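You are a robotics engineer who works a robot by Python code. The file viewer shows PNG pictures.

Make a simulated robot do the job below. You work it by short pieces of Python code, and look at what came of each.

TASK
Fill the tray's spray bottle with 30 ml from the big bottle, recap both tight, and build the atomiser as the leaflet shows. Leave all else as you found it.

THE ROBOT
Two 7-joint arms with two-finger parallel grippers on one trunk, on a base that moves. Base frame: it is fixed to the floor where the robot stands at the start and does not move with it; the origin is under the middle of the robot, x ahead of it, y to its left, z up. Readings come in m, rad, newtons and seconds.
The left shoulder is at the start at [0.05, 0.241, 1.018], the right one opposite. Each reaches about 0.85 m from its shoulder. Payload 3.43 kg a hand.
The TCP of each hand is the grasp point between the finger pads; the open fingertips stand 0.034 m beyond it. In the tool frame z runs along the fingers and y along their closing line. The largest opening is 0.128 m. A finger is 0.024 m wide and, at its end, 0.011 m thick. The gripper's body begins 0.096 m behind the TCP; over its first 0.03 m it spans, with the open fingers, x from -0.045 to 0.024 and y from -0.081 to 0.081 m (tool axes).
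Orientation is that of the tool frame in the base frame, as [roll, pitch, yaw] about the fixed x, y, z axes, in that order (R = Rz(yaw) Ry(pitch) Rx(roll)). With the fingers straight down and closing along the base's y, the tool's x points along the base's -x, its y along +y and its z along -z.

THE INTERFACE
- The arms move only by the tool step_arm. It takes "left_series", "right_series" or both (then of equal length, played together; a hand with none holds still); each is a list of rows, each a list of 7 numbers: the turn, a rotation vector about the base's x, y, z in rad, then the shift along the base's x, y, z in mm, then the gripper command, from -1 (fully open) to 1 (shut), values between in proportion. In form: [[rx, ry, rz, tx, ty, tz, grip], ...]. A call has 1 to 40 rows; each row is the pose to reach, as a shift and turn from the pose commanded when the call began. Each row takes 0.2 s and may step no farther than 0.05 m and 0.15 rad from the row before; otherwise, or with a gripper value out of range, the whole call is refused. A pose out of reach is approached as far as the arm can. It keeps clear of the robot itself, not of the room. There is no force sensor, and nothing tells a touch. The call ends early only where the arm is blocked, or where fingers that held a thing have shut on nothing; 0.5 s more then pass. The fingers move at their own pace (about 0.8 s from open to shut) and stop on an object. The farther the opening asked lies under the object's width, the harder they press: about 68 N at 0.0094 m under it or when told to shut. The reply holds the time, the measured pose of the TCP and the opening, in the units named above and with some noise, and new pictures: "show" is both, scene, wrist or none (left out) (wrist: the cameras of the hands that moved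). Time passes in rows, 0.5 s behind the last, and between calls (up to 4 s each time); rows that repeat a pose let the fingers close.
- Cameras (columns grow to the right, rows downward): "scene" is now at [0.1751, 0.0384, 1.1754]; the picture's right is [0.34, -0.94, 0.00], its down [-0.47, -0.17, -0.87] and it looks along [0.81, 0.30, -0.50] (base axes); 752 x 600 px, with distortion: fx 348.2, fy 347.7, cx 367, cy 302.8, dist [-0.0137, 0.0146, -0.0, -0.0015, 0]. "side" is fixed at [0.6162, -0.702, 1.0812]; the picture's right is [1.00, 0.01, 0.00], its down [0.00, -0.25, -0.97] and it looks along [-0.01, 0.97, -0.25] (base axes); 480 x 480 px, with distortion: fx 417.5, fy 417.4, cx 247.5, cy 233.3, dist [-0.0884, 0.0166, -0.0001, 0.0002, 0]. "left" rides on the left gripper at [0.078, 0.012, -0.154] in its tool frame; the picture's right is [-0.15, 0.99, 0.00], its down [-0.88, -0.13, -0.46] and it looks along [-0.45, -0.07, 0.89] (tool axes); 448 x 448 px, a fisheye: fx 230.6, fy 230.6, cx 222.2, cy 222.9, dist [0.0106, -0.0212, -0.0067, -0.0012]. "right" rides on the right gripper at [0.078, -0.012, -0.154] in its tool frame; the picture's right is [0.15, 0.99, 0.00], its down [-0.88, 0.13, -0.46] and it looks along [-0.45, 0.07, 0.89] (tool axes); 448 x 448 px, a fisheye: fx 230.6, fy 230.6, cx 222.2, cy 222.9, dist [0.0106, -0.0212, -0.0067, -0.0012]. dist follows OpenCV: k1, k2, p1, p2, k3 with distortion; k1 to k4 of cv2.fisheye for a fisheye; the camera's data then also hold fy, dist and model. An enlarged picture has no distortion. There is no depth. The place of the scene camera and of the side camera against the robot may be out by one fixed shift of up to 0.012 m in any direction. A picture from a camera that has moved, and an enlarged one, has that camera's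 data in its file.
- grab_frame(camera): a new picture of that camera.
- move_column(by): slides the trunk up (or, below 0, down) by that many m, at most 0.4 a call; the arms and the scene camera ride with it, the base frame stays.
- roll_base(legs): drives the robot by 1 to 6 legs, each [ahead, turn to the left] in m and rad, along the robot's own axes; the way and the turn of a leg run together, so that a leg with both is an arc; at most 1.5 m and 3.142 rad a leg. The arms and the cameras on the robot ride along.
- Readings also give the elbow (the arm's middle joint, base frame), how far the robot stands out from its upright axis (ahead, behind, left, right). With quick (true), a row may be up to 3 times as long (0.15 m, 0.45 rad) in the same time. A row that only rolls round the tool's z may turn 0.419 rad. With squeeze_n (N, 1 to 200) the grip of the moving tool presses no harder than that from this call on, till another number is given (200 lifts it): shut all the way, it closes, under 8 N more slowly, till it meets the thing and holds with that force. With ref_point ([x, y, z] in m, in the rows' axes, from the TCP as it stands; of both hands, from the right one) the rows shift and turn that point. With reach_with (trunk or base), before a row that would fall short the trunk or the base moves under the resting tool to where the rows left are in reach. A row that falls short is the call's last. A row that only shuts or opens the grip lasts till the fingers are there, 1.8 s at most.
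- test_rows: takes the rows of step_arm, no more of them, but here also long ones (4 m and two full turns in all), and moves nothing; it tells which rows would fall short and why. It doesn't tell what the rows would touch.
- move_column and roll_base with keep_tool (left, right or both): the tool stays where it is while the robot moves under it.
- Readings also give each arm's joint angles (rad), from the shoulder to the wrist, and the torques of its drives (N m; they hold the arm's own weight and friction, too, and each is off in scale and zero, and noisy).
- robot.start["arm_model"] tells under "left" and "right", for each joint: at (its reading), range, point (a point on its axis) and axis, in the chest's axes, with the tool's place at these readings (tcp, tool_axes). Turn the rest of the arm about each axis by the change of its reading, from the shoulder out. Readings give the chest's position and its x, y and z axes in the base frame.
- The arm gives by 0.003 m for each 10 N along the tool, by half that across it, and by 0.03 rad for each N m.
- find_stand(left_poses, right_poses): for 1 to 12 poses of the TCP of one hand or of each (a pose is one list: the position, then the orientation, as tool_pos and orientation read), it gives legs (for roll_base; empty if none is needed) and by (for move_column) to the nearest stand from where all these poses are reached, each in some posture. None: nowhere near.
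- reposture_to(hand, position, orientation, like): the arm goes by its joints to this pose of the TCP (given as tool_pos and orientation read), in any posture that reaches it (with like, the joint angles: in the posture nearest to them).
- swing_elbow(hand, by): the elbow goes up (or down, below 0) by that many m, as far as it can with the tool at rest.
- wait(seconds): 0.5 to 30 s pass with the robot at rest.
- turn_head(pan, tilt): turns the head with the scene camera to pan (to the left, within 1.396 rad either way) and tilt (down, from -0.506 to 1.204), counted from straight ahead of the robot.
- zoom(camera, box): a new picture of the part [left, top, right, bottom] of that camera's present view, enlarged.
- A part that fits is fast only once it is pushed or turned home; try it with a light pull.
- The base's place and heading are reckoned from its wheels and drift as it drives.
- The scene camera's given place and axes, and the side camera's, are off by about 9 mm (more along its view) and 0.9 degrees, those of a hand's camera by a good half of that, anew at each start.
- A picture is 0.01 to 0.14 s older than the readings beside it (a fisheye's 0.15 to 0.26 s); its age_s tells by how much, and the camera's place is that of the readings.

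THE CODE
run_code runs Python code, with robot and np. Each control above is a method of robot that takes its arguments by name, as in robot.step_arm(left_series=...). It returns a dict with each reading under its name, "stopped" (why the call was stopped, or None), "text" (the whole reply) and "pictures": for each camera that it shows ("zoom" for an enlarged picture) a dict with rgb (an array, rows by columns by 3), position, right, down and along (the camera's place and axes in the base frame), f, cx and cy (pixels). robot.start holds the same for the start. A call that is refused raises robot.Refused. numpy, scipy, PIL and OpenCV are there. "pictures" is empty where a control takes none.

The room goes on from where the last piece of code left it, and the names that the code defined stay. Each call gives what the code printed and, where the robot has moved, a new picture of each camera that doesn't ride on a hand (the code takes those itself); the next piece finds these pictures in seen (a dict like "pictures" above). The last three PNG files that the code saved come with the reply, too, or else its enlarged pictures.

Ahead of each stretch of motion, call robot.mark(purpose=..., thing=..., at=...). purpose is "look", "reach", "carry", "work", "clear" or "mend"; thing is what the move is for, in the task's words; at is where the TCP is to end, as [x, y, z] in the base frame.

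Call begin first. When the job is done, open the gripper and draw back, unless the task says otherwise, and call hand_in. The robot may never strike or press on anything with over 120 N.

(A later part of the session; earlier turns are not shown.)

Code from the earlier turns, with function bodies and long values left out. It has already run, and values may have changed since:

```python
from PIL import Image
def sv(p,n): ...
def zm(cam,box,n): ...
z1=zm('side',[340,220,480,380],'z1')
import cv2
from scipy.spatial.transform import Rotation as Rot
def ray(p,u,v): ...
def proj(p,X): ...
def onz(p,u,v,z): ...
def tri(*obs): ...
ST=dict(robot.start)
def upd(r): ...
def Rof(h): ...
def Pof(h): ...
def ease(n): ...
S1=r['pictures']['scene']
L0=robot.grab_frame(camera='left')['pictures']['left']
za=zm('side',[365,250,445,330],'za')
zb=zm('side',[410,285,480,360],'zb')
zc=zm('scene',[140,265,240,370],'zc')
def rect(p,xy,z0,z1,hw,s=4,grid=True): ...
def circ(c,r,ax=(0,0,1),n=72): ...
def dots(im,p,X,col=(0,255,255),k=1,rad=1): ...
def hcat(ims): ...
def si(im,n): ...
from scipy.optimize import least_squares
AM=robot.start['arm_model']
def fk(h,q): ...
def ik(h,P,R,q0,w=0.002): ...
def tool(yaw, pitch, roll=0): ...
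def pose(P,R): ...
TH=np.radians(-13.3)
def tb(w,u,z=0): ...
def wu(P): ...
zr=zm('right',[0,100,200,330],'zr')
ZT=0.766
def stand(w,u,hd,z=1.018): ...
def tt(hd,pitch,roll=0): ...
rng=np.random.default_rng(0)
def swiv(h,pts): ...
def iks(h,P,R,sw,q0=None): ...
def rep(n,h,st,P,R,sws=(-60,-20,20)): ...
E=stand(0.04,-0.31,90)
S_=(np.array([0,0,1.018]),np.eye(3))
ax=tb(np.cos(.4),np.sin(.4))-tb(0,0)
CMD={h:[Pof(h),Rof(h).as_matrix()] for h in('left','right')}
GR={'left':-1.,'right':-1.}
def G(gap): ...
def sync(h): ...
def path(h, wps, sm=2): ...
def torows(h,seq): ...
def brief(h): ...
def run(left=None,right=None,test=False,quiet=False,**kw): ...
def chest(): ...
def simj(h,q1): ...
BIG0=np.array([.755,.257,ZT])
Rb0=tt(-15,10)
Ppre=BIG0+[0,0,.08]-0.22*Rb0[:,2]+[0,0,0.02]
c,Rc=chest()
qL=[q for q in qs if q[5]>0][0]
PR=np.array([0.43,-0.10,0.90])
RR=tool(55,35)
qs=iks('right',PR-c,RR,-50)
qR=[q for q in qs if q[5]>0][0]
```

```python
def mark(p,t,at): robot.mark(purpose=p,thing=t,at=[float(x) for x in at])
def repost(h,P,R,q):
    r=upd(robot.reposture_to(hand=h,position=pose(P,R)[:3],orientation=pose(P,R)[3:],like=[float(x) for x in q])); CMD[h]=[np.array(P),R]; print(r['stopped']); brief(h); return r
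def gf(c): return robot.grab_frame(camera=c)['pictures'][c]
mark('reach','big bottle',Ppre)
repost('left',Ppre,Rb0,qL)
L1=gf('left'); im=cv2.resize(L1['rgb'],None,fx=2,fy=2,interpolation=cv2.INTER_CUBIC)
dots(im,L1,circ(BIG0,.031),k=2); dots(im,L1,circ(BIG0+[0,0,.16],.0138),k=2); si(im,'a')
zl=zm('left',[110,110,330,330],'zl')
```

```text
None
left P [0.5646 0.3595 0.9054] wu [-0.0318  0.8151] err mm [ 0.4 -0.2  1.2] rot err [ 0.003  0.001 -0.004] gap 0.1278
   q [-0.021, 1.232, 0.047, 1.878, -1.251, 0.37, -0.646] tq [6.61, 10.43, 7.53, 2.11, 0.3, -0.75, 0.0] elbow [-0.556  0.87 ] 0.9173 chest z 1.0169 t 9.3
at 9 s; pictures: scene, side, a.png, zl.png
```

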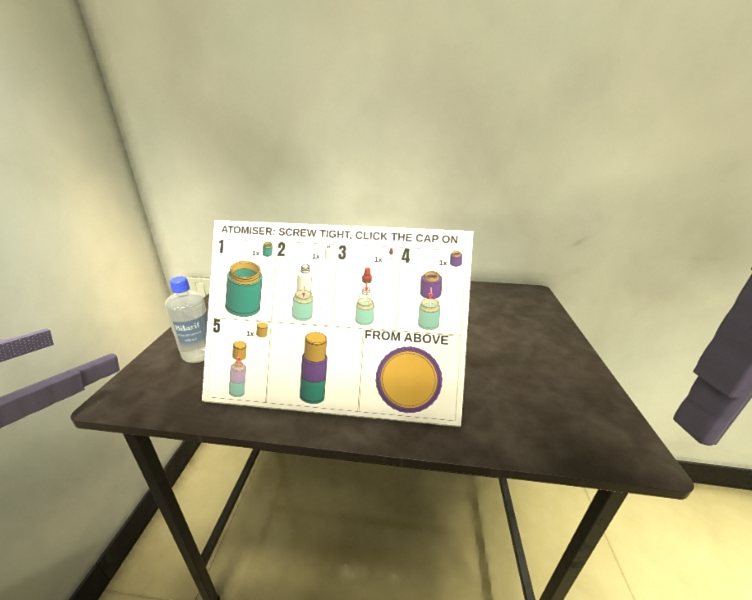

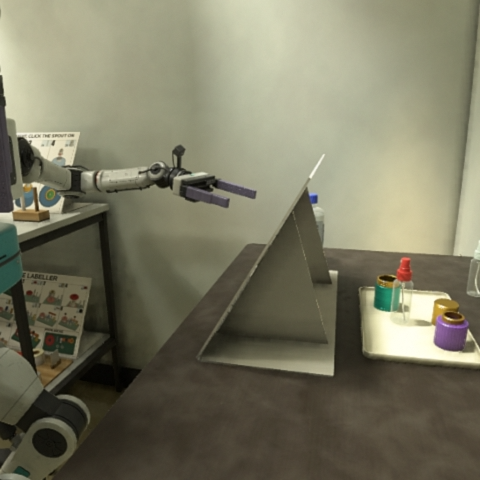

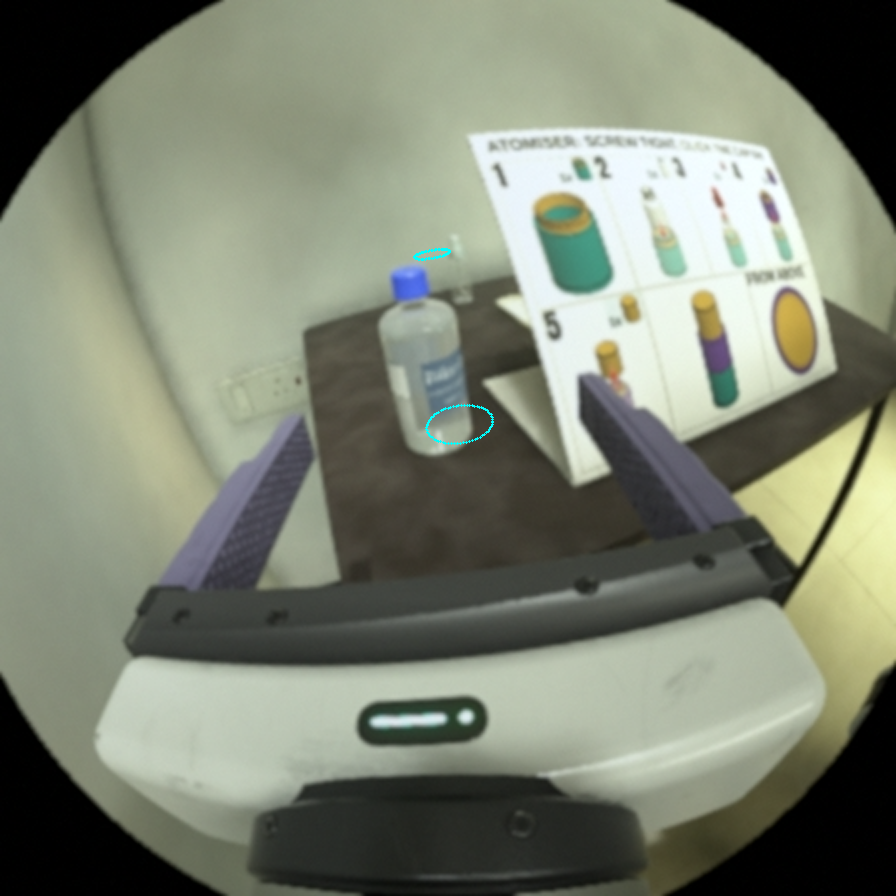

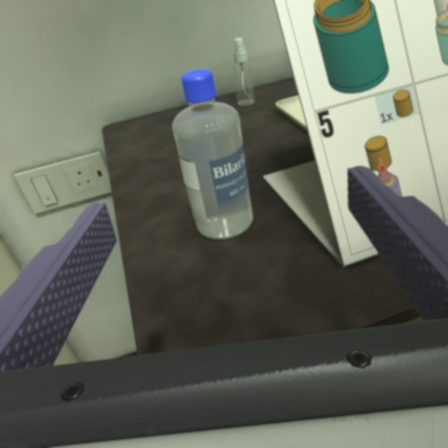

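```python
def snap(p,cam):
    p=dict(p); p['cam']=cam; p['T']={h:(Pof(h),Rof(h).as_matrix()) for h in('left','right')}; p['gap']={h:ST[h+'_finger_gap'] for h in('left','right')}; p['odo']=list(ST['robot x, y, heading']); return p
SZ={'scene':(752,600),'side':(480,480),'left':(448,448),'right':(448,448)}
def gf(c):
    r=upd(robot.grab_frame(camera=c)); return snap(r['pictures'][c],c)
def zat(cam,u,v,k=6):
    W,H=SZ[cam]; w,h=W/k/2,H/k/2; u=np.clip(u,w,W-w); v=np.clip(v,h,H-h)
    r=upd(robot.zoom(camera=cam,box=[int(round(u-w)),int(round(v-h)),int(round(u+w)),int(round(v+h))])); return snap(r['pictures']['zoom'],cam)
def TP(h,x): return Pof(h)+Rof(h).as_matrix()@np.array(x,float)
def gridim(p,k=1,step=50):
    im=p['rgb'].copy() if k==1 else cv2.resize(p['rgb'],None,fx=k,fy=k,interpolation=cv2.INTER_CUBIC); return im
L1=gf('left'); R1=gf('right'); S2=gf('scene'); D1=gf('side')
cl1=zat('left',150,218); cl2=zat('left',298,203); cr1=zat('right',140,193); cr2=zat('right',298,213)
cd1=zat('side',232,197); cs1=zat('scene',82,352); cs2=zat('scene',700,420)
si(np.vstack([hcat([cl1['rgb'],cl2['rgb']]),hcat([cr1['rgb'],cr2['rgb']])]),'a'); si(gridim(cd1,2),'b'); si(hcat([cs1['rgb'],cs2['rgb']]),'c')
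print(cl1['T']['left'][0],cl2['T']['left'][0],cl1['position'],cl2['position'],cl1['along'],cl2['along'],cl1['f'],cl1['cx'])
```

```text
[0.5646 0.3595 0.9054] [0.5646 0.3595 0.9054] [0.4369 0.4145 1.008 ] [0.4369 0.4145 1.008 ] [ 0.7335 -0.3201 -0.5997] [ 0.7335 -0.3201 -0.5997] 1229.7 637.1
at 9 s; pictures: a.png, b.png, c.png
```

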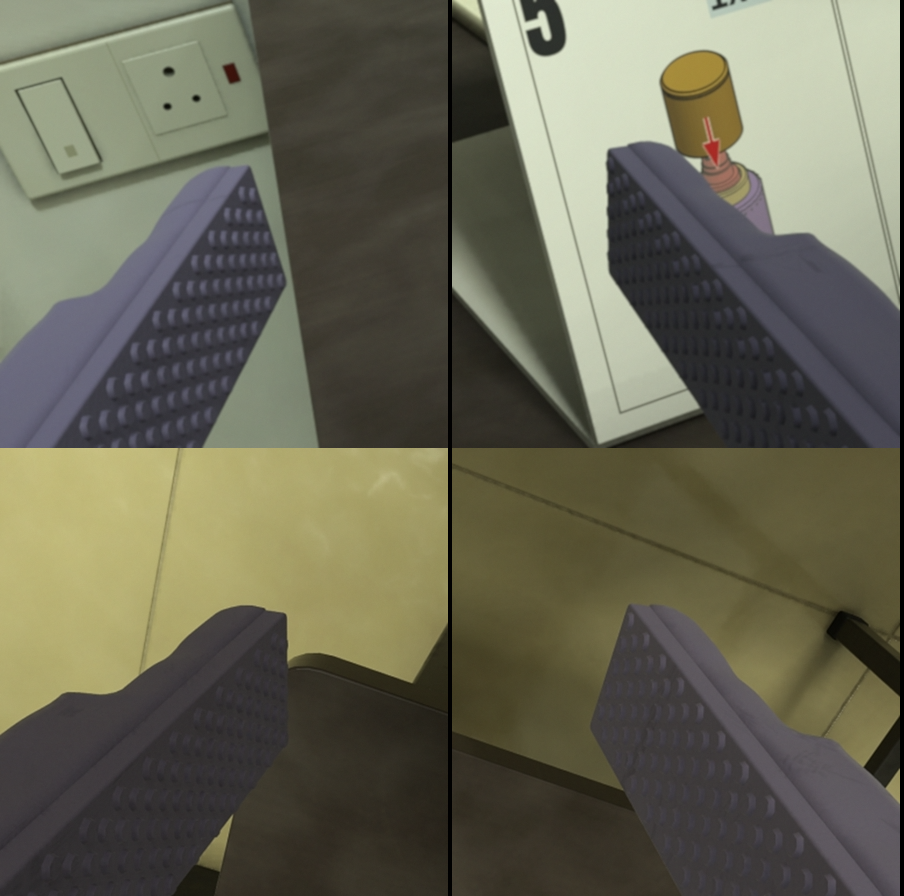

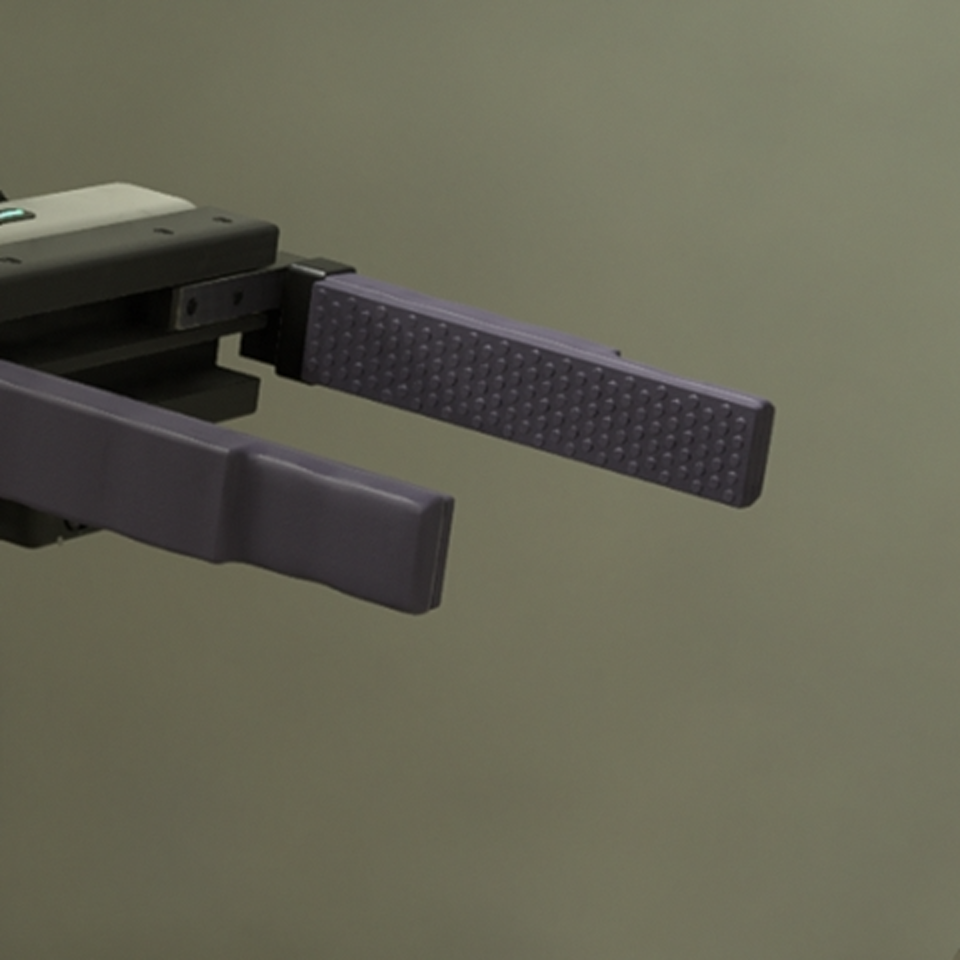

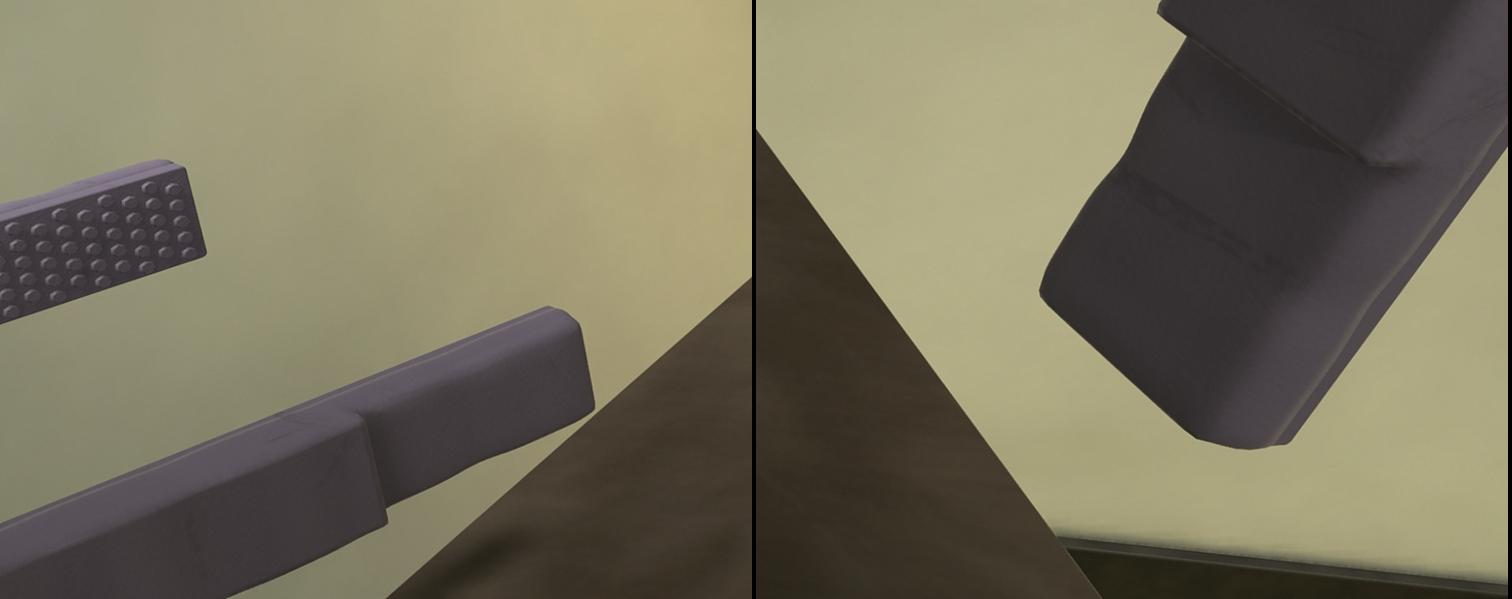

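```python
def tiles(items,n='a',hw=100,cols=5):
    out=[];ims=[]
    for i,(full,name,u,v) in enumerate(items):
        p=zat(full['cam'],u,v); o,d=ray(full,u,v); uu,vv=proj(p,o+d)[0]; x0,y0=int(uu-hw),int(vv-hw)
        big=np.pad(p['rgb'],((400,400),(400,400),(0,0))); q=dict(p); q['rgb']=big[y0+400:y0+400+2*hw,x0+400:x0+400+2*hw].copy(); q['cx']-=x0; q['cy']-=y0
        q['off']=((i%cols)*2*hw,(i//cols)*2*hw); q['name']=name; out.append(q)
        im=q['rgb'].copy(); cv2.putText(im,f"{i} {full['cam']} {name}",(2,12),0,.4,(255,0,0),1); im[0]=255; im[:,0]=255; ims.append(im)
    while len(ims)%cols: ims.append(np.zeros_like(ims[0]))
    si(np.vstack([np.hstack(ims[i:i+cols]) for i in range(0,len(ims),cols)]),n); return out
TL=tiles([(L1,'TL',234,67),(L1,'BL',287,242),(L1,'BR',418,185),(L1,'cap',204,137),(L1,'bb',241,191),
 (S2,'TL',215,221),(S2,'BL',202,400),(S2,'BR',462,425),(S2,'cap',179,283),(S2,'TR',473,231),
 (D1,'TL',324,154),(D1,'TR',308,177),(D1,'BR',198,358),(D1,'cap',313,198),(D1,'bb',338,270),
 (R1,'BR',266,258),(R1,'BL',381,290),(L1,'TR',384,74),(L1,'oth',228,119),(D1,'oth',478,242)])
```

```text
at 9 s; pictures: a.png
```

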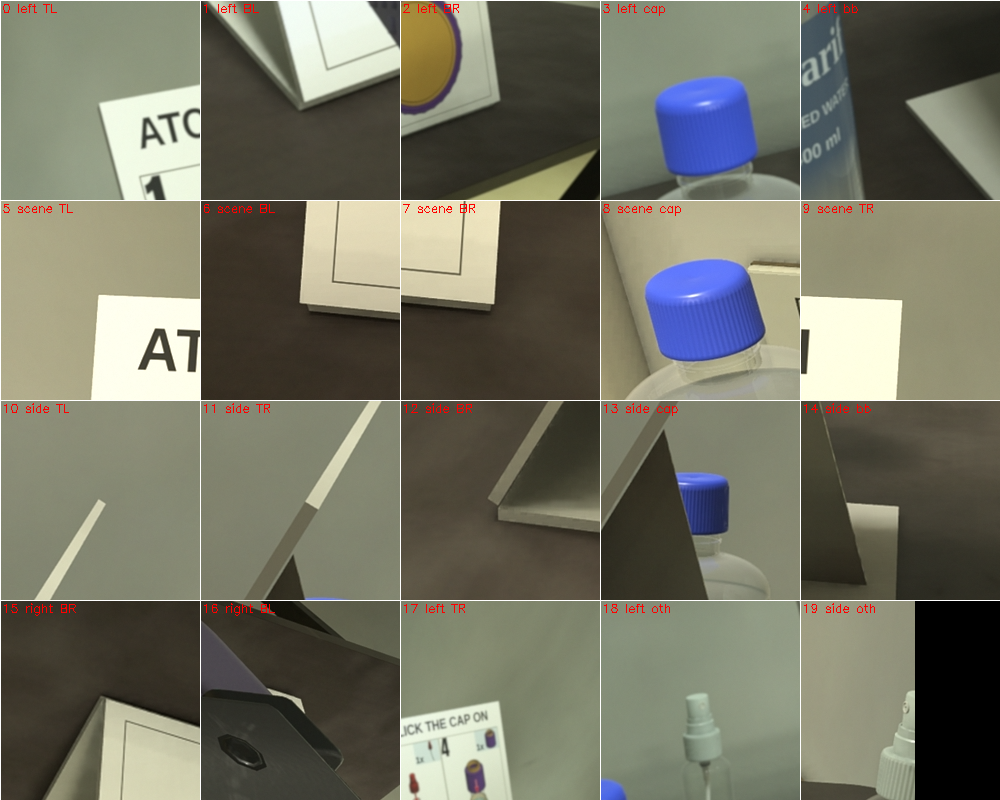

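```python
CAMS=['scene','side','left','right']; COR={c:np.zeros(6) for c in CAMS}
def cor(p,x=None):
    x=COR[p['cam']] if x is None else x
    A=np.stack([p['right'],p['down'],p['along']],1); q=dict(p); q['position']=p['position']+A@x[:3]; B=A@cv2.Rodrigues(np.array(x[3:],float))[0]
    q['right'],q['down'],q['along']=B.T; return q
OB=[(cl1,('left',1,-1),250,166),(cl1,('left',-1,-1),287,283),(cl2,('left',1,1),157,149),(cl2,('left',-1,1),157,272),
(cr1,('right',1,-1),287,165),(cr1,('right',-1,-1),287,294),(cr2,('right',1,1),177,156),(cr2,('right',-1,1),138,279),
(cd1,('left',1,1),227,248.5),(cd1,('left',-1,1),220,302),(cd1,('left',1,-1),377,204),(cd1,('left',-1,-1),369.5,253.5),
(cs1,('left',1,-1),185,167),(cs1,('left',-1,-1),207,254),(cs1,('left',1,1),548,306),(cs2,('right',1,1),534,444)]
def tob(T,i,u,v,name=None): return (T[i],name or T[i]['name'],u-T[i]['off'][0],v-T[i]['off'][1])
for i,uv in enumerate([(101,103),(303,103),(499,100),(705,126),(906,100),(99,295),(300,303),(495,304),(705,310),(902,300),(98,499),(306,501),(488,498),(694,504),(898,506),(105,699),(301,698),(498,701)]): OB.append(tob(TL,i,*uv))
OB+=[tob(TL,12,498,519,'pR'),tob(TL,7,490,311,'pR'),tob(TL,6,309,311,'pL'),tob(TL,1,302,110,'pL')]
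def tipP(p,key,fg):
    h,sx,sy=key; P,R=p['T'][h]; return P+R@np.array([sx*fg[0],sy*(p['gap'][h]/2+fg[1]),fg[2]])
def BA(OB,verbose=True):
    global FG
    names=sorted({o[1] for o in OB if isinstance(o[1],str)}); X0=[tri(*[(o[0],o[2],o[3]) for o in OB if o[1]==n])[0] for n in names]
    sig={'scene':[.008,.008,.01,.01,.01,.01],'side':[.008,.008,.01,.01,.01,.01],'left':[.003,.003,.004,.006,.006,.006],'right':[.003,.003,.004,.006,.006,.006]}
    def f(x):
        C={c:x[6*i:6*i+6] for i,c in enumerate(CAMS)}; fg=x[24:27]; X=x[27:].reshape(-1,3); r=[]
        for p,key,u,v in OB:
            P=X[names.index(key)] if isinstance(key,str) else tipP(p,key,fg); q=cor(p,C[p['cam']]); o,d=ray(q,u,v); L=np.linalg.norm(P-o)
            e=(P-o)-d*L; s=0.0003 if (not isinstance(key,str) and key[0]==p['cam']) else 0.0005+0.0012*L
            r+=[e@q['right']/s,e@q['down']/s,e@q['along']/s]
        return np.r_[r,np.concatenate([C[c]/sig[c] for c in CAMS]),(fg-[.0115,.0005,.034])/[.0007,.0007,.0007]]
    s=least_squares(f,np.r_[np.zeros(24),.0115,.0005,.034,np.ravel(X0)],x_scale=.01)
    for i,c in enumerate(CAMS): COR[c]=s.x[6*i:6*i+6]; print(c,COR[c])
    FG=s.x[24:27]; print('fg',FG); X=dict(zip(names,s.x[27:].reshape(-1,3)))
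    print(np.round(np.linalg.norm(s.fun[:3*len(OB)].reshape(-1,3),axis=1),1))
    for n in names: print(n,X[n],wu(X[n]))
    return X
XP=BA(OB)
```

```text
scene [-0.0031 -0.0044 -0.0054 -0.0062 -0.0092 -0.0107]
side [ 0.0036  0.0025 -0.0081 -0.0054  0.0012  0.001 ]
left [-0.0012 -0.0028 -0.0094  0.0013  0.0057  0.0049]
right [ 0.0006  0.0009  0.     -0.009   0.0034 -0.0001]
fg [0.0116 0.0006 0.0339]
[0.1 0.  0.5 0.5 0.5 0.2 0.3 0.3 0.2 0.2 0.2 0.1 0.1 0.2 0.4 0.2 0.3 0.3
 0.4 0.  0.  0.3 0.2 0.2 0.1 0.1 0.2 0.2 0.2 0.1 0.1 0.3 0.6 0.3 0.1 0.1
 0.  0. ]
BL [0.6259 0.2257 0.7623] [0.0587 0.6989]
BR [ 0.54   -0.186   0.7619] [0.0697 0.2785]
TL [0.7716 0.194  1.0228] [0.2077 0.7016]
TR [ 0.6867 -0.217   1.0221] [0.2197 0.2821]
bb [0.8137 0.1858 0.761 ] [0.2506 0.7033]
cap [0.7617 0.2741 0.9118] [0.1797 0.7773]
pL [0.6275 0.2246 0.7581] [0.0605 0.6983]
pR [ 0.5422 -0.1862  0.7565] [0.072  0.2788]
at 9 s; pictures: none, as the robot has not moved
```

```python
ZT=0.7575; BIG0=np.r_[XP['cap'][:2],ZT]
s=cor(S2)
a,b=onz(s,110,424,ZT),onz(s,640,487,ZT); print(a,b,np.degrees(np.arctan2(*(a-b)[:2])))
a2,b2=onz(s,675,462,ZT),onz(s,556,295,ZT); print(a2,b2,np.degrees(np.arctan2(*(b2-a2)[1::-1])))
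for p in (za,zb,z1): p['cam']='side'
zc['cam']='scene'
ZTR=ZT+0.003
GRN=onz(cor(za),125,333,ZTR); SPR=onz(cor(za),205.5,417,ZTR); PUR=onz(cor(zb),263,378,ZTR); print(GRN,SPR,PUR)
si(hcat([rect(cor(za),GRN,ZTR-.015,ZTR+.13,0.03,5),rect(cor(za),SPR,ZTR-.015,ZTR+.13,0.03,5),rect(cor(zb),PUR,ZTR-.015,ZTR+.13,0.03,5),rect(cor(zc),BIG0,ZT-.02,ZT+.18,0.04,4)]),'a')
Pg=BIG0+[0,0,.08]
sq=path('left',[(Pg-.09*Rb0[:,2],Rb0,G(.095),.035),(Pg,Rb0,None,.02)])
run(left=sq,test=True)
```

```text
[0.5916 0.3528 0.7575] [ 0.4263 -0.3882  0.7575] 12.578035005387287
[ 0.457  -0.4653  0.7575] [ 0.9499 -0.5816  0.7575] -13.276401607780638
[ 0.8656 -0.0079  0.7605] [ 0.8709 -0.0663  0.7605] [ 0.9198 -0.1491  0.7605]
11 every row is in reach
at 9 s; pictures: scene, side, a.png
```

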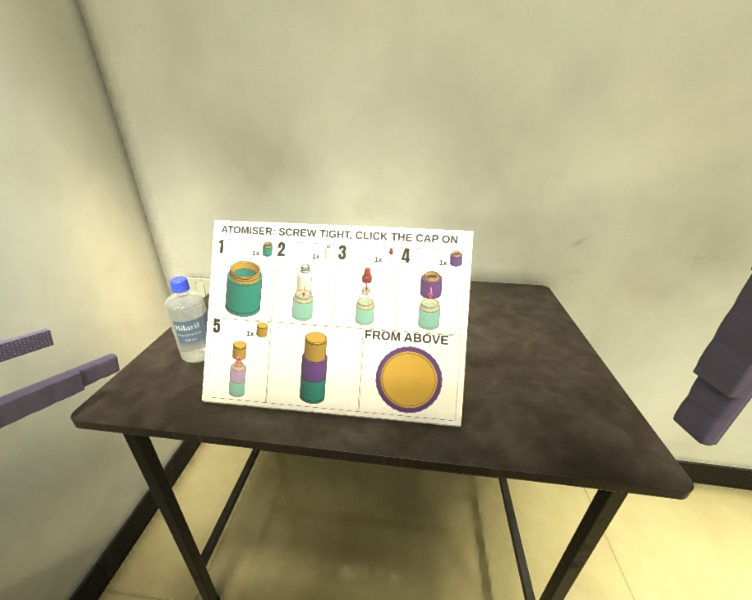

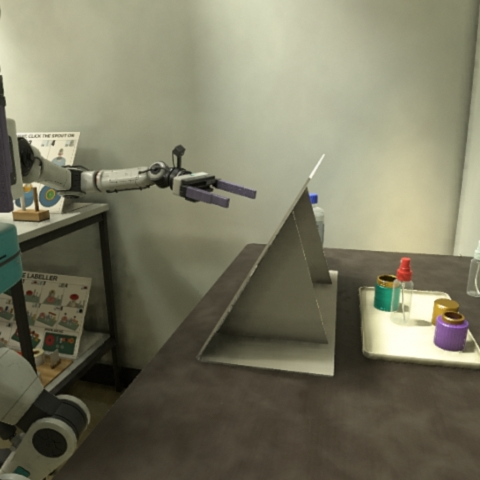

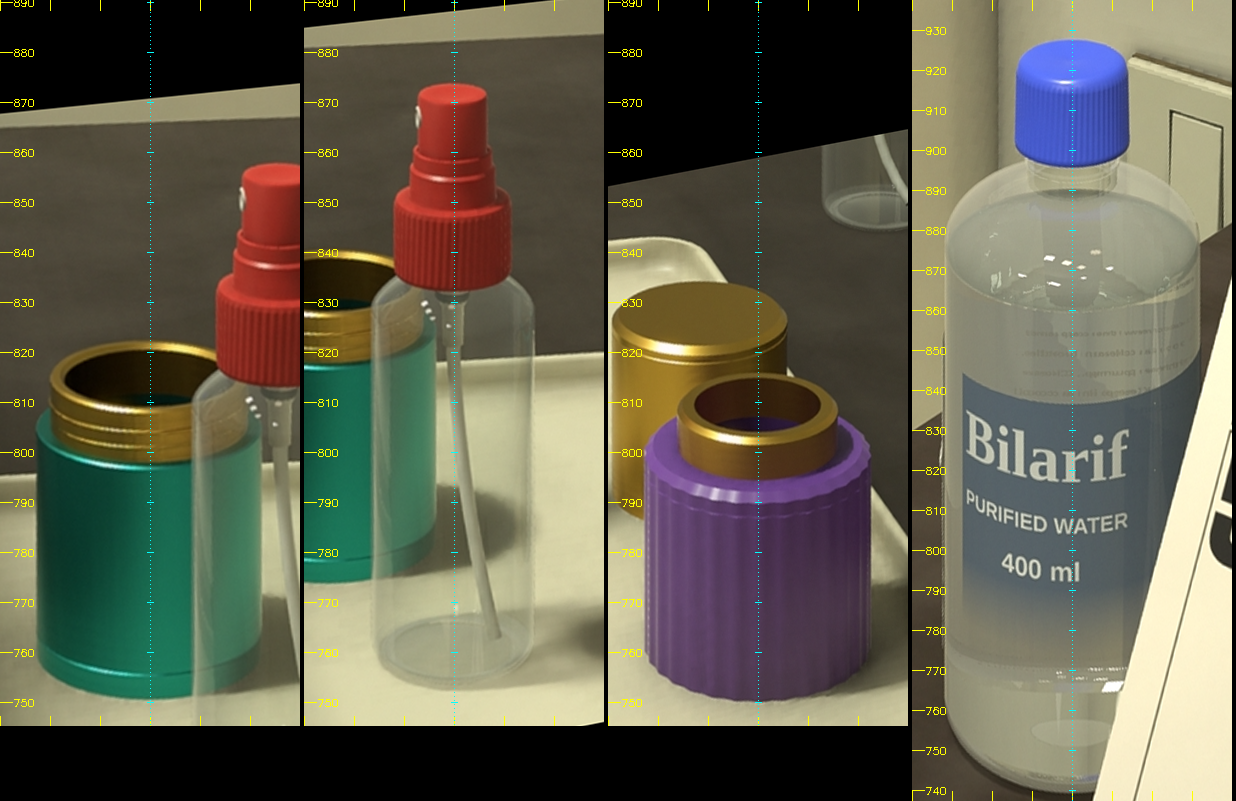

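```python
T0=np.array([0.4115,-0.4545]); TH=np.radians(-12.8); EW=np.array([np.cos(TH),np.sin(TH)]); EU=np.array([-EW[1],EW[0]])
def grip(h,g,n=1,P=None,R=None): return [(CMD[h][0] if P is None else P,CMD[h][1] if R is None else R,g)]*n
def close(sq): return sq+[(sq[-1][0],sq[-1][1],1.)]
mark('reach','big bottle',Pg)
run(left=close(sq),squeeze_n=30)
L2=gf('left'); im=gridim(L2,2); dots(im,cor(L2),circ(BIG0,.031),k=2); dots(im,cor(L2),circ(BIG0+[0,0,.1445],.0142),k=2); si(im,'a')
```

```text
left P [0.7621 0.2734 0.8376] wu [0.1806 0.7875] err mm [ 0.4 -0.7  0.1] rot err [-0.004 -0.002 -0.   ] gap 0.0634
   q [0.827, 0.571, -0.51, 1.073, -1.487, 0.494, -0.908] tq [14.64, 3.79, 4.86, 4.86, 0.4, -0.6, 0.02] elbow [-0.338  0.798] 0.8482 chest z 1.0169 t 13.9
at 14 s; pictures: scene, side, a.png
```

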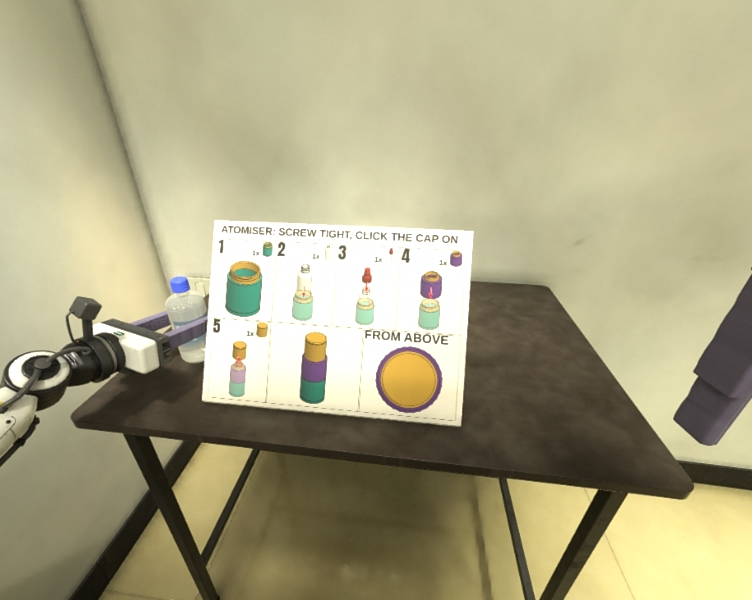

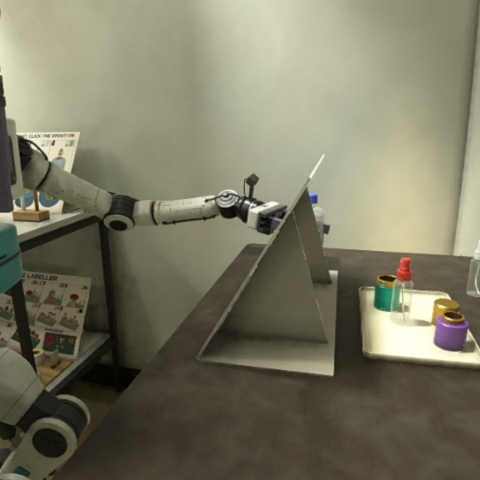

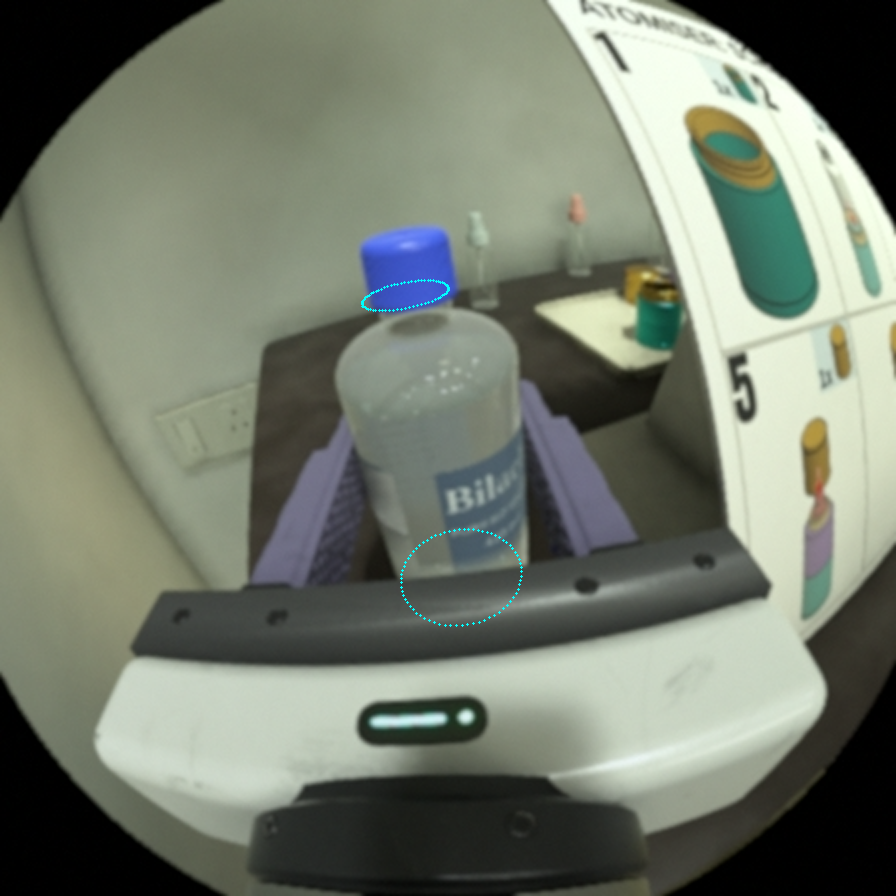

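```python
GB0=(Pof('left'),Rof('left').as_matrix())
l1=zat('left',322,152); l2=zat('left',204,138); l3=zat('left',266,126)
print('pink',wu(onz(cor(L2),289,136,ZT)),'white',wu(onz(cor(L2),242,151,ZT)), 'green',wu(GRN),'spray',wu(SPR),'purple',wu(PUR))
a=l1['rgb'].copy(); dots(a,cor(l1),circ(GRN,.0225)); dots(a,cor(l1),circ(GRN+[0,0,.054],.02))
b=l2['rgb'].copy(); dots(b,cor(l2),circ(BIG0+[0,0,.1445],.0142)); dots(b,cor(l2),circ(BIG0+[0,0,.1645],.0142))
si(hcat([a,b,l3['rgb']]),'a')
s3=zat('scene',182,300); a=s3['rgb'].copy(); dots(a,cor(s3),circ(BIG0+[0,0,.1445],.0142)); dots(a,cor(s3),circ(BIG0+[0,0,.1645],.0142)); si(a,'b')
```

```text
pink [0.5796 0.4758] white [0.5372 0.635 ] green [0.3439 0.5361] spray [0.362  0.4804] purple [0.428  0.4104]
at 14 s; pictures: a.png, b.png
```

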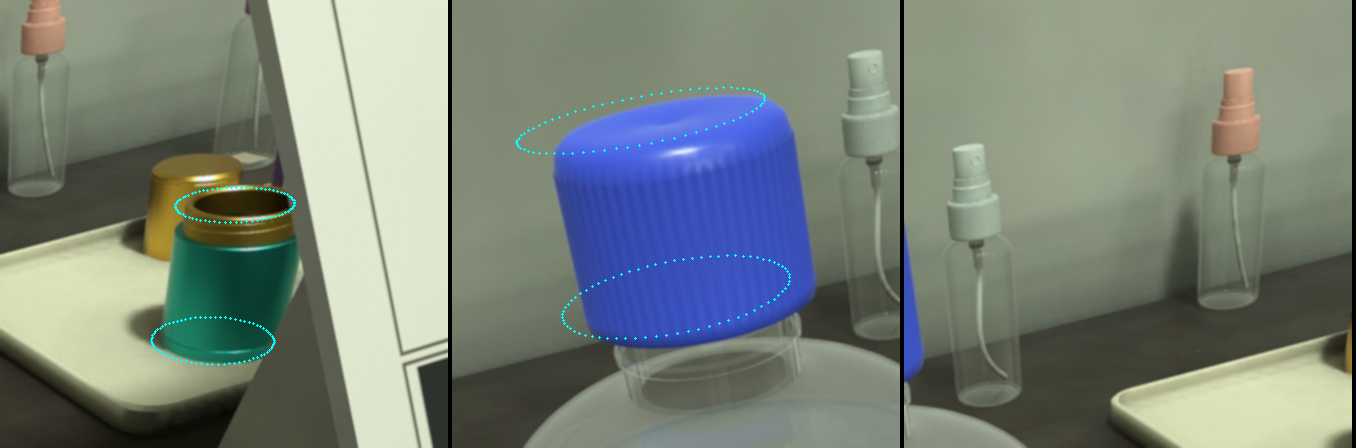

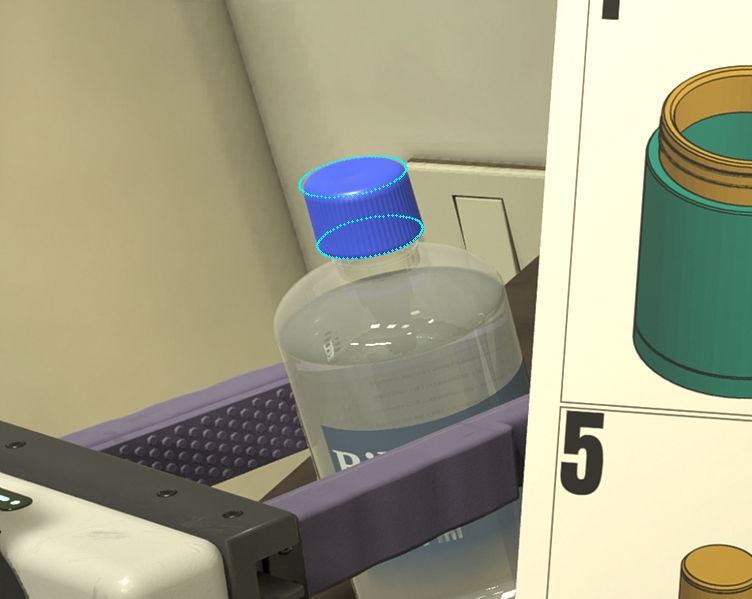

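```python
OB+=[(l2,'cap',233,219),(s3,'cap',364,207),(l1,'gtop',242,205),(za,'gtop',136,172)]
XP=BA(OB)
print('third',wu(onz(cor(l1),247,161,ZT)))
PLt=np.array([0.43,0.12,0.90]); RLt=tool(-60,10)
sl=path('left',[(Pg+[0,0,.03],None,None,.02),(Pg+[0,0,.06]-.2*tool(-22,0)[:,2],None,None,.04),(PLt,RLt,None,.04)],sm=3)
run(left=sl,test=True)
for p,R,g in sl[::2]: print(wu(p),p[2])
```

```text
scene [-0.0036 -0.0054 -0.0053 -0.0095 -0.008  -0.01  ]
side [ 0.0016  0.0026 -0.0067 -0.0053  0.0027  0.0048]
left [-0.0023 -0.0033 -0.0089 -0.0009  0.0105  0.0054]
right [ 0.0003  0.0012  0.0005 -0.0074  0.0048  0.0001]
fg [0.0115 0.0005 0.034 ]
[0.1 0.  0.4 0.4 0.5 0.2 0.3 0.3 0.3 0.  0.2 0.1 0.3 0.2 0.5 0.1 0.3 0.3
 0.1 1.3 0.1 0.3 0.2 0.3 0.4 0.  0.1 0.3 0.2 0.4 0.1 0.3 0.7 0.3 0.  0.
 0.1 0.  1.2 0.3 0.2 0.2]
BL [0.6252 0.2255 0.7622] [0.0578 0.7104]
BR [ 0.5383 -0.1859  0.7625] [0.0642 0.29  ]
TL [0.7714 0.1936 1.022 ] [0.2074 0.7117]
TR [ 0.6855 -0.2169  1.0217] [0.2145 0.2924]
bb [0.8124 0.1851 0.7605] [0.2493 0.7125]
cap [0.7606 0.2727 0.911 ] [0.1794 0.7864]
gtop [ 0.8623 -0.0095  0.8142] [0.341  0.5338]
pL [0.6268 0.2244 0.758 ] [0.0596 0.7097]
pR [ 0.5405 -0.1858  0.757 ] [0.0663 0.2906]
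third [0.5283 0.3632]
17 every row is in reach
[0.1801 0.7881] 0.8407169117647059
[0.1684 0.79  ] 0.8607104959630907
[0.1114 0.7992] 0.8779325259515572
[0.0368 0.8112] 0.8892722750865053
[-0.0206  0.7932] 0.8968360726643597
[-0.0506  0.7275] 0.8984050605536331
[-0.0767  0.6549] 0.8991144031141869
[-0.1004  0.5889] 0.8997599480968861
[-0.1092  0.5643] 0.9000000000000004
at 14 s; pictures: scene, side
```

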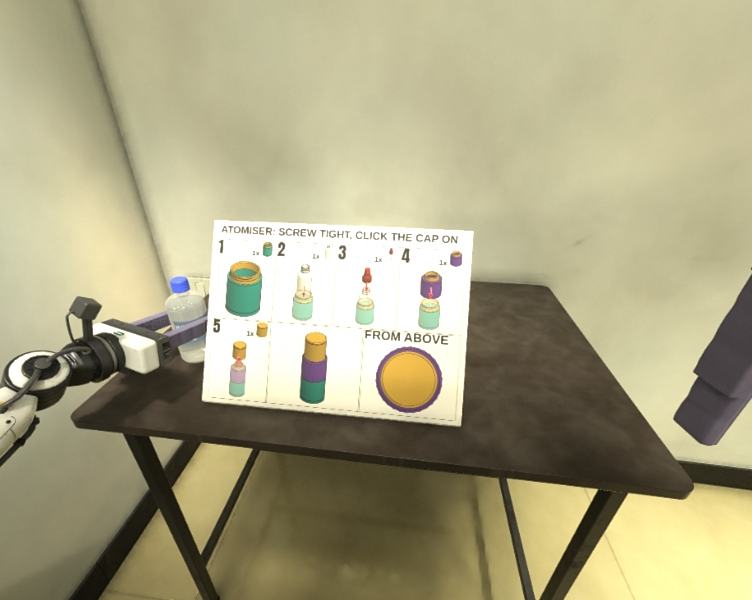

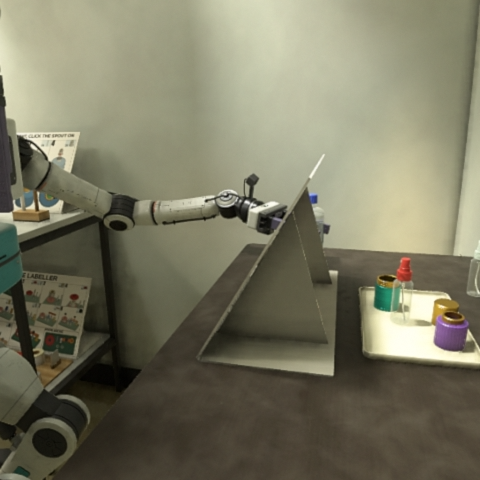

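```python
PLt=np.array([0.46,0.11,0.93]); RLt=tool(-52,10)
sl=path('left',[(Pg+[0,0,.03],None,None,.02),(Pg+[0,0,.07]-.19*tool(-22,0)[:,2],None,None,.04),(PLt,RLt,None,.04)],sm=3)
mark('carry','big bottle',PLt)
run(left=sl)
mark('reach','spray bottle',PR)
repost('right',PR,RR,qR); print(ST['stands out'],ST['left_elbow'],ST['right_elbow'])
```

```text
left P [0.4605 0.1118 0.9301] wu [-0.0777  0.5631] err mm [0.5 1.8 0.1] rot err [0.001 0.    0.004] gap 0.0634
   q [0.407, 1.08, -0.436, 2.337, -1.923, 0.492, 0.03] tq [9.14, 5.02, 7.05, 2.46, 0.02, -1.89, 0.0] elbow [-0.488  0.877] 0.883 chest z 1.0157 t 17.9
None
right P [ 0.4312 -0.1008  0.8996] wu [-0.0592  0.3493] err mm [ 1.2 -0.8 -0.4] rot err [ 0.001 -0.     0.003] gap 0.1279
   q [0.944, 1.086, -0.798, 2.354, -1.819, 0.963, 0.215] tq [10.88, 4.73, 4.68, 0.87, -0.27, -1.29, -0.08] elbow [-0.211 -0.107] 0.9374 chest z 1.0161 t 21.1
[0.517, 0.28, 0.584, 0.578] [0.1283, 0.5095, 0.8835] [0.1823, -0.5119, 0.9374]
at 21 s; pictures: scene, side
```

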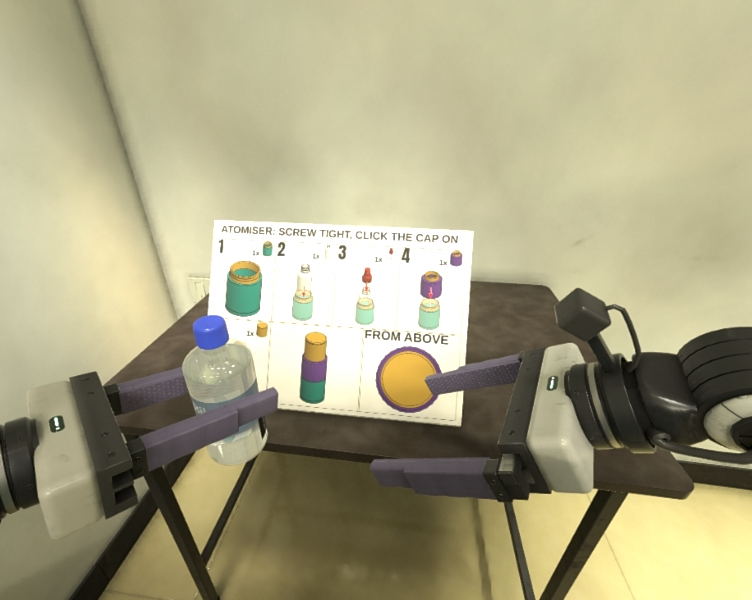

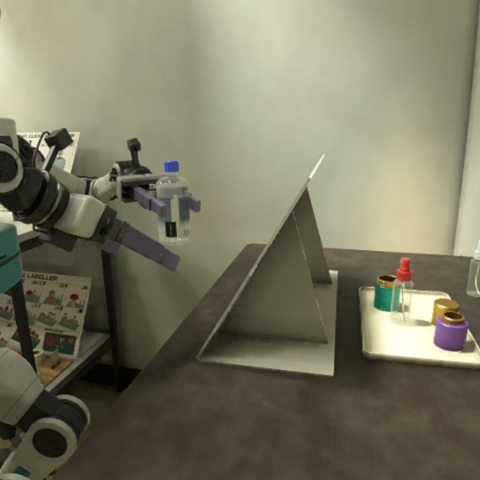

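```python
s=cor(S2); zr['cam']='right'
print('wall',[wu(onz(s,*uv,0)) for uv in[(751,489),(696,484)]],[wu(onz(cor(zr),*uv,0)) for uv in[(40,252),(215,309)]], 'leg',wu(onz(cor(zr),303,270,0)))
print('far corner',wu(onz(s,540,285,ZT)))
S3=gf('scene');D3=gf('side');L3=gf('left');R3=gf('right')
def tiptiles(lst,n='a'):
    it=[]
    for full,key in lst:
        u,v=proj(cor(full),tipP(full,key,FG))[0]; it.append((full,key,u,v))
    T=tiles(it,n); im=np.array(Image.open(n+'.png'))
    for t in T:
        u,v=proj(cor(t),tipP(t,t['name'],FG))[0]; cv2.circle(im,(int(round(u+t['off'][0])),int(round(v+t['off'][1]))),1,(0,255,255),-1)
    si(im,n); return T
TT=tiptiles([(S3,('left',1,1)),(S3,('right',1,1)),(S3,('right',-1,1)),(S3,('right',1,-1)),(D3,('right',1,1)),(D3,('right',-1,1)),(D3,('left',1,-1)),(D3,('left',-1,-1)),(L3,('right',1,1)),(L3,('right',1,-1)),(R3,('left',1,1)),(R3,('left',1,-1)),(R3,('left',-1,-1))])
si(hcat([L3['rgb'],R3['rgb']]),'b')
```

```text
wall [array([ 0.6238, -0.8769]), array([ 0.6129, -0.6993])] [array([ 0.6072, -1.7433]), array([ 0.6219, -0.5503])] leg [0.0417 0.0505]
far corner [0.6051 0.0207]
at 21 s; pictures: a.png, b.png
```

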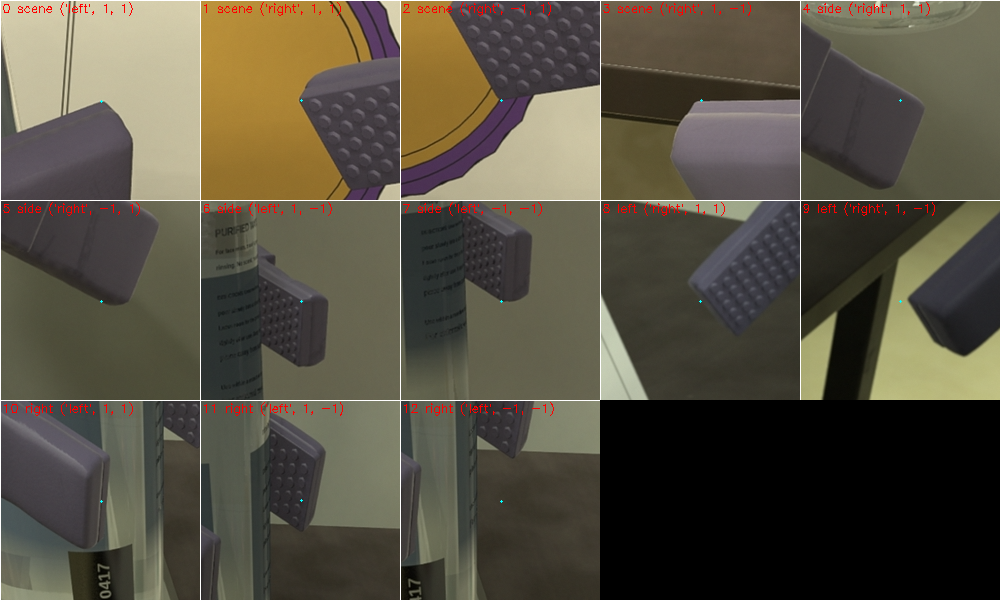

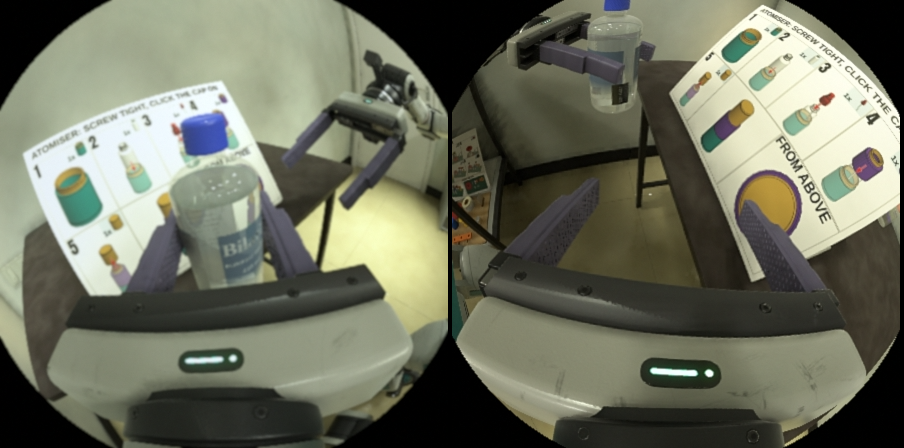

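```python
OB+=[tob(TT,0,104,101),tob(TT,1,301,100),tob(TT,2,501,100),tob(TT,3,695,101),tob(TT,6,311,298),tob(TT,7,509,301),tob(TT,8,701,287),tob(TT,9,908,298),tob(TT,10,110,455),tob(TT,11,313,447),tob(TT,12,510,456)]
T2=tiles([(R3,'TL',311,5),(R3,'BL',218,91),(R3,'BR',299,281),(L3,'TL',24,152),(L3,'TR',222,80)])
```

```text
at 21 s; pictures: a.png
```

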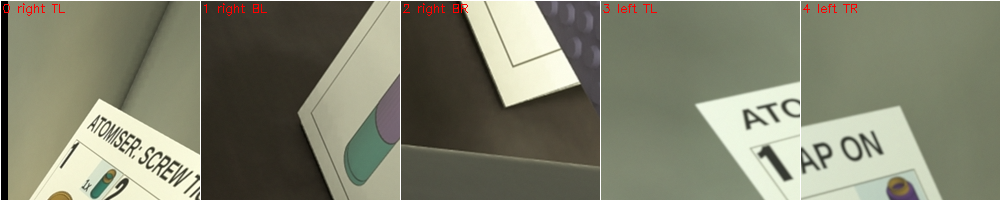

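```python
OB+=[tob(T2,0,99,98),tob(T2,1,298,114),tob(T2,2,505,106),tob(T2,3,696,104),tob(T2,4,899,106)]
OB=[(o[0],'cap2',o[2],o[3]) if (o[0] is l2 or o[0] is s3) else o for o in OB]
XP=BA(OB)
def simdrive(legs,pts):
    x,y,th=ST['robot x, y, heading']; out={k:[] for k in pts}
    for d,a in legs:
        for i in range(40):
            th+=a/80; x+=d/40*np.cos(th); y+=d/40*np.sin(th); th+=a/80
            for k,(px,py) in pts.items(): out[k].append(wu([x+px*np.cos(th)-py*np.sin(th),y+px*np.sin(th)+py*np.cos(th)]))
    return {k:np.array(v) for k,v in out.items()},(wu([x,y]),np.degrees(th-TH))
def f(v):
    _,(p,h)=simdrive([[0.08,v[0]],[v[1],0],[v[2],TH+np.radians(88)-v[0]+.003]],{}); return p-[-0.01,-0.36]
v=least_squares(f,[-1.3,.6,.3]).x; legs=[[0.08,v[0]],[v[1],0],[v[2],TH+np.radians(88)-v[0]+.003]]; print(legs)
BP=dict(c=(0,0),bottle=(.5,.11),tip=(.51,.11),rtip=(.51,-.12),le=(.15,.58),re=(.2,-.578),re2=(.22,-.46),lk=(.23,.17),lw=(.1,.23),back=(-.28,-.12),back2=(-.28,.12))
def plot(tr):
    im=np.full((800,800,3),255,np.uint8); F=lambda p:(int(400-p[1]*300),int(280-p[0]*300))
    cv2.rectangle(im,F((0,0)),F((.61,.9)),(0,0,0)); cv2.rectangle(im,F((.06,.29)),F((.25,.71)),(0,0,255)); cv2.line(im,F((.63,-1.3)),F((.63,1.3)),(0,0,0),2); cv2.circle(im,F((.042,.05)),4,(0,0,0)); sh=wu(onz(cor(dict(L0,cam='left')),212,52,0)); cv2.rectangle(im,F(sh),F(sh+[-.6,.5]),(0,0,0))
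    for i,(k,t) in enumerate(tr.items()):
        col=tuple(int(x) for x in np.random.default_rng(i).integers(0,220,3)); cv2.polylines(im,[np.array([F(p) for p in t])],False,col); cv2.putText(im,k,F(t[-1]),0,.4,col)
    si(im,'a')
tr,e=simdrive(legs,BP); print(e,{k:round(t[:,0].max(),3) for k,t in tr.items()}); plot(tr)
```

```text
scene [-0.0023 -0.008  -0.0036 -0.017  -0.0109 -0.0059]
side [ 0.0008  0.004  -0.0048 -0.004   0.0027  0.0085]
left [-0.0028 -0.0043 -0.0054 -0.0045  0.0129  0.0065]
right [-0.0008 -0.0045  0.0058 -0.0343  0.0103 -0.0179]
fg [ 0.0115 -0.0007  0.0342]
[0.6 0.6 1.2 0.2 4.6 4.3 3.7 2.7 0.9 0.7 0.2 0.2 0.9 1.  0.7 1.8 1.8 0.4
 0.8 0.4 0.1 2.  1.7 3.  0.4 0.3 1.6 0.6 1.6 0.3 0.1 5.9 2.4 1.3 0.1 0.1
 0.5 0.4 0.3 0.7 0.2 0.2 1.1 0.2 0.1 1.9 2.7 2.1 3.5 1.4 4.5 7.2 5.  1.3
 1.5 5.5 2.4 0.7]
BL [0.624  0.2274 0.7647] [0.0561 0.7121]
BR [ 0.5376 -0.1806  0.7618] [0.0623 0.2951]
TL [0.7729 0.1909 1.02  ] [0.2094 0.7094]
TR [ 0.6851 -0.2163  1.0195] [0.214  0.2929]
bb [0.8111 0.1856 0.7596] [0.2478 0.7127]
cap [0.7607 0.2735 0.9099] [0.1792 0.7873]
cap2 [0.76   0.2722 0.9099] [0.1789 0.7859]
gtop [ 0.8617 -0.0073  0.8126] [0.34   0.5359]
pL [0.6266 0.2253 0.7581] [0.0591 0.7106]
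pR [ 0.5391 -0.1842  0.7563] [0.0645 0.2918]
[[0.08, np.float64(-1.4215213911857432)], [np.float64(0.7541656362682546), 0], [np.float64(0.21327496535169332), np.float64(2.7370089886854787)]]
(array([-0.01, -0.36]), np.float64(87.99999999999984)) {'c': np.float64(-0.01), 'bottle': np.float64(0.413), 'tip': np.float64(0.423), 'rtip': np.float64(0.459), 'le': np.float64(0.434), 're': np.float64(0.598), 're2': np.float64(0.493), 'lk': np.float64(0.16), 'lw': np.float64(0.094), 'back': np.float64(0.1), 'back2': np.float64(-0.14)}
at 21 s; pictures: a.png
```

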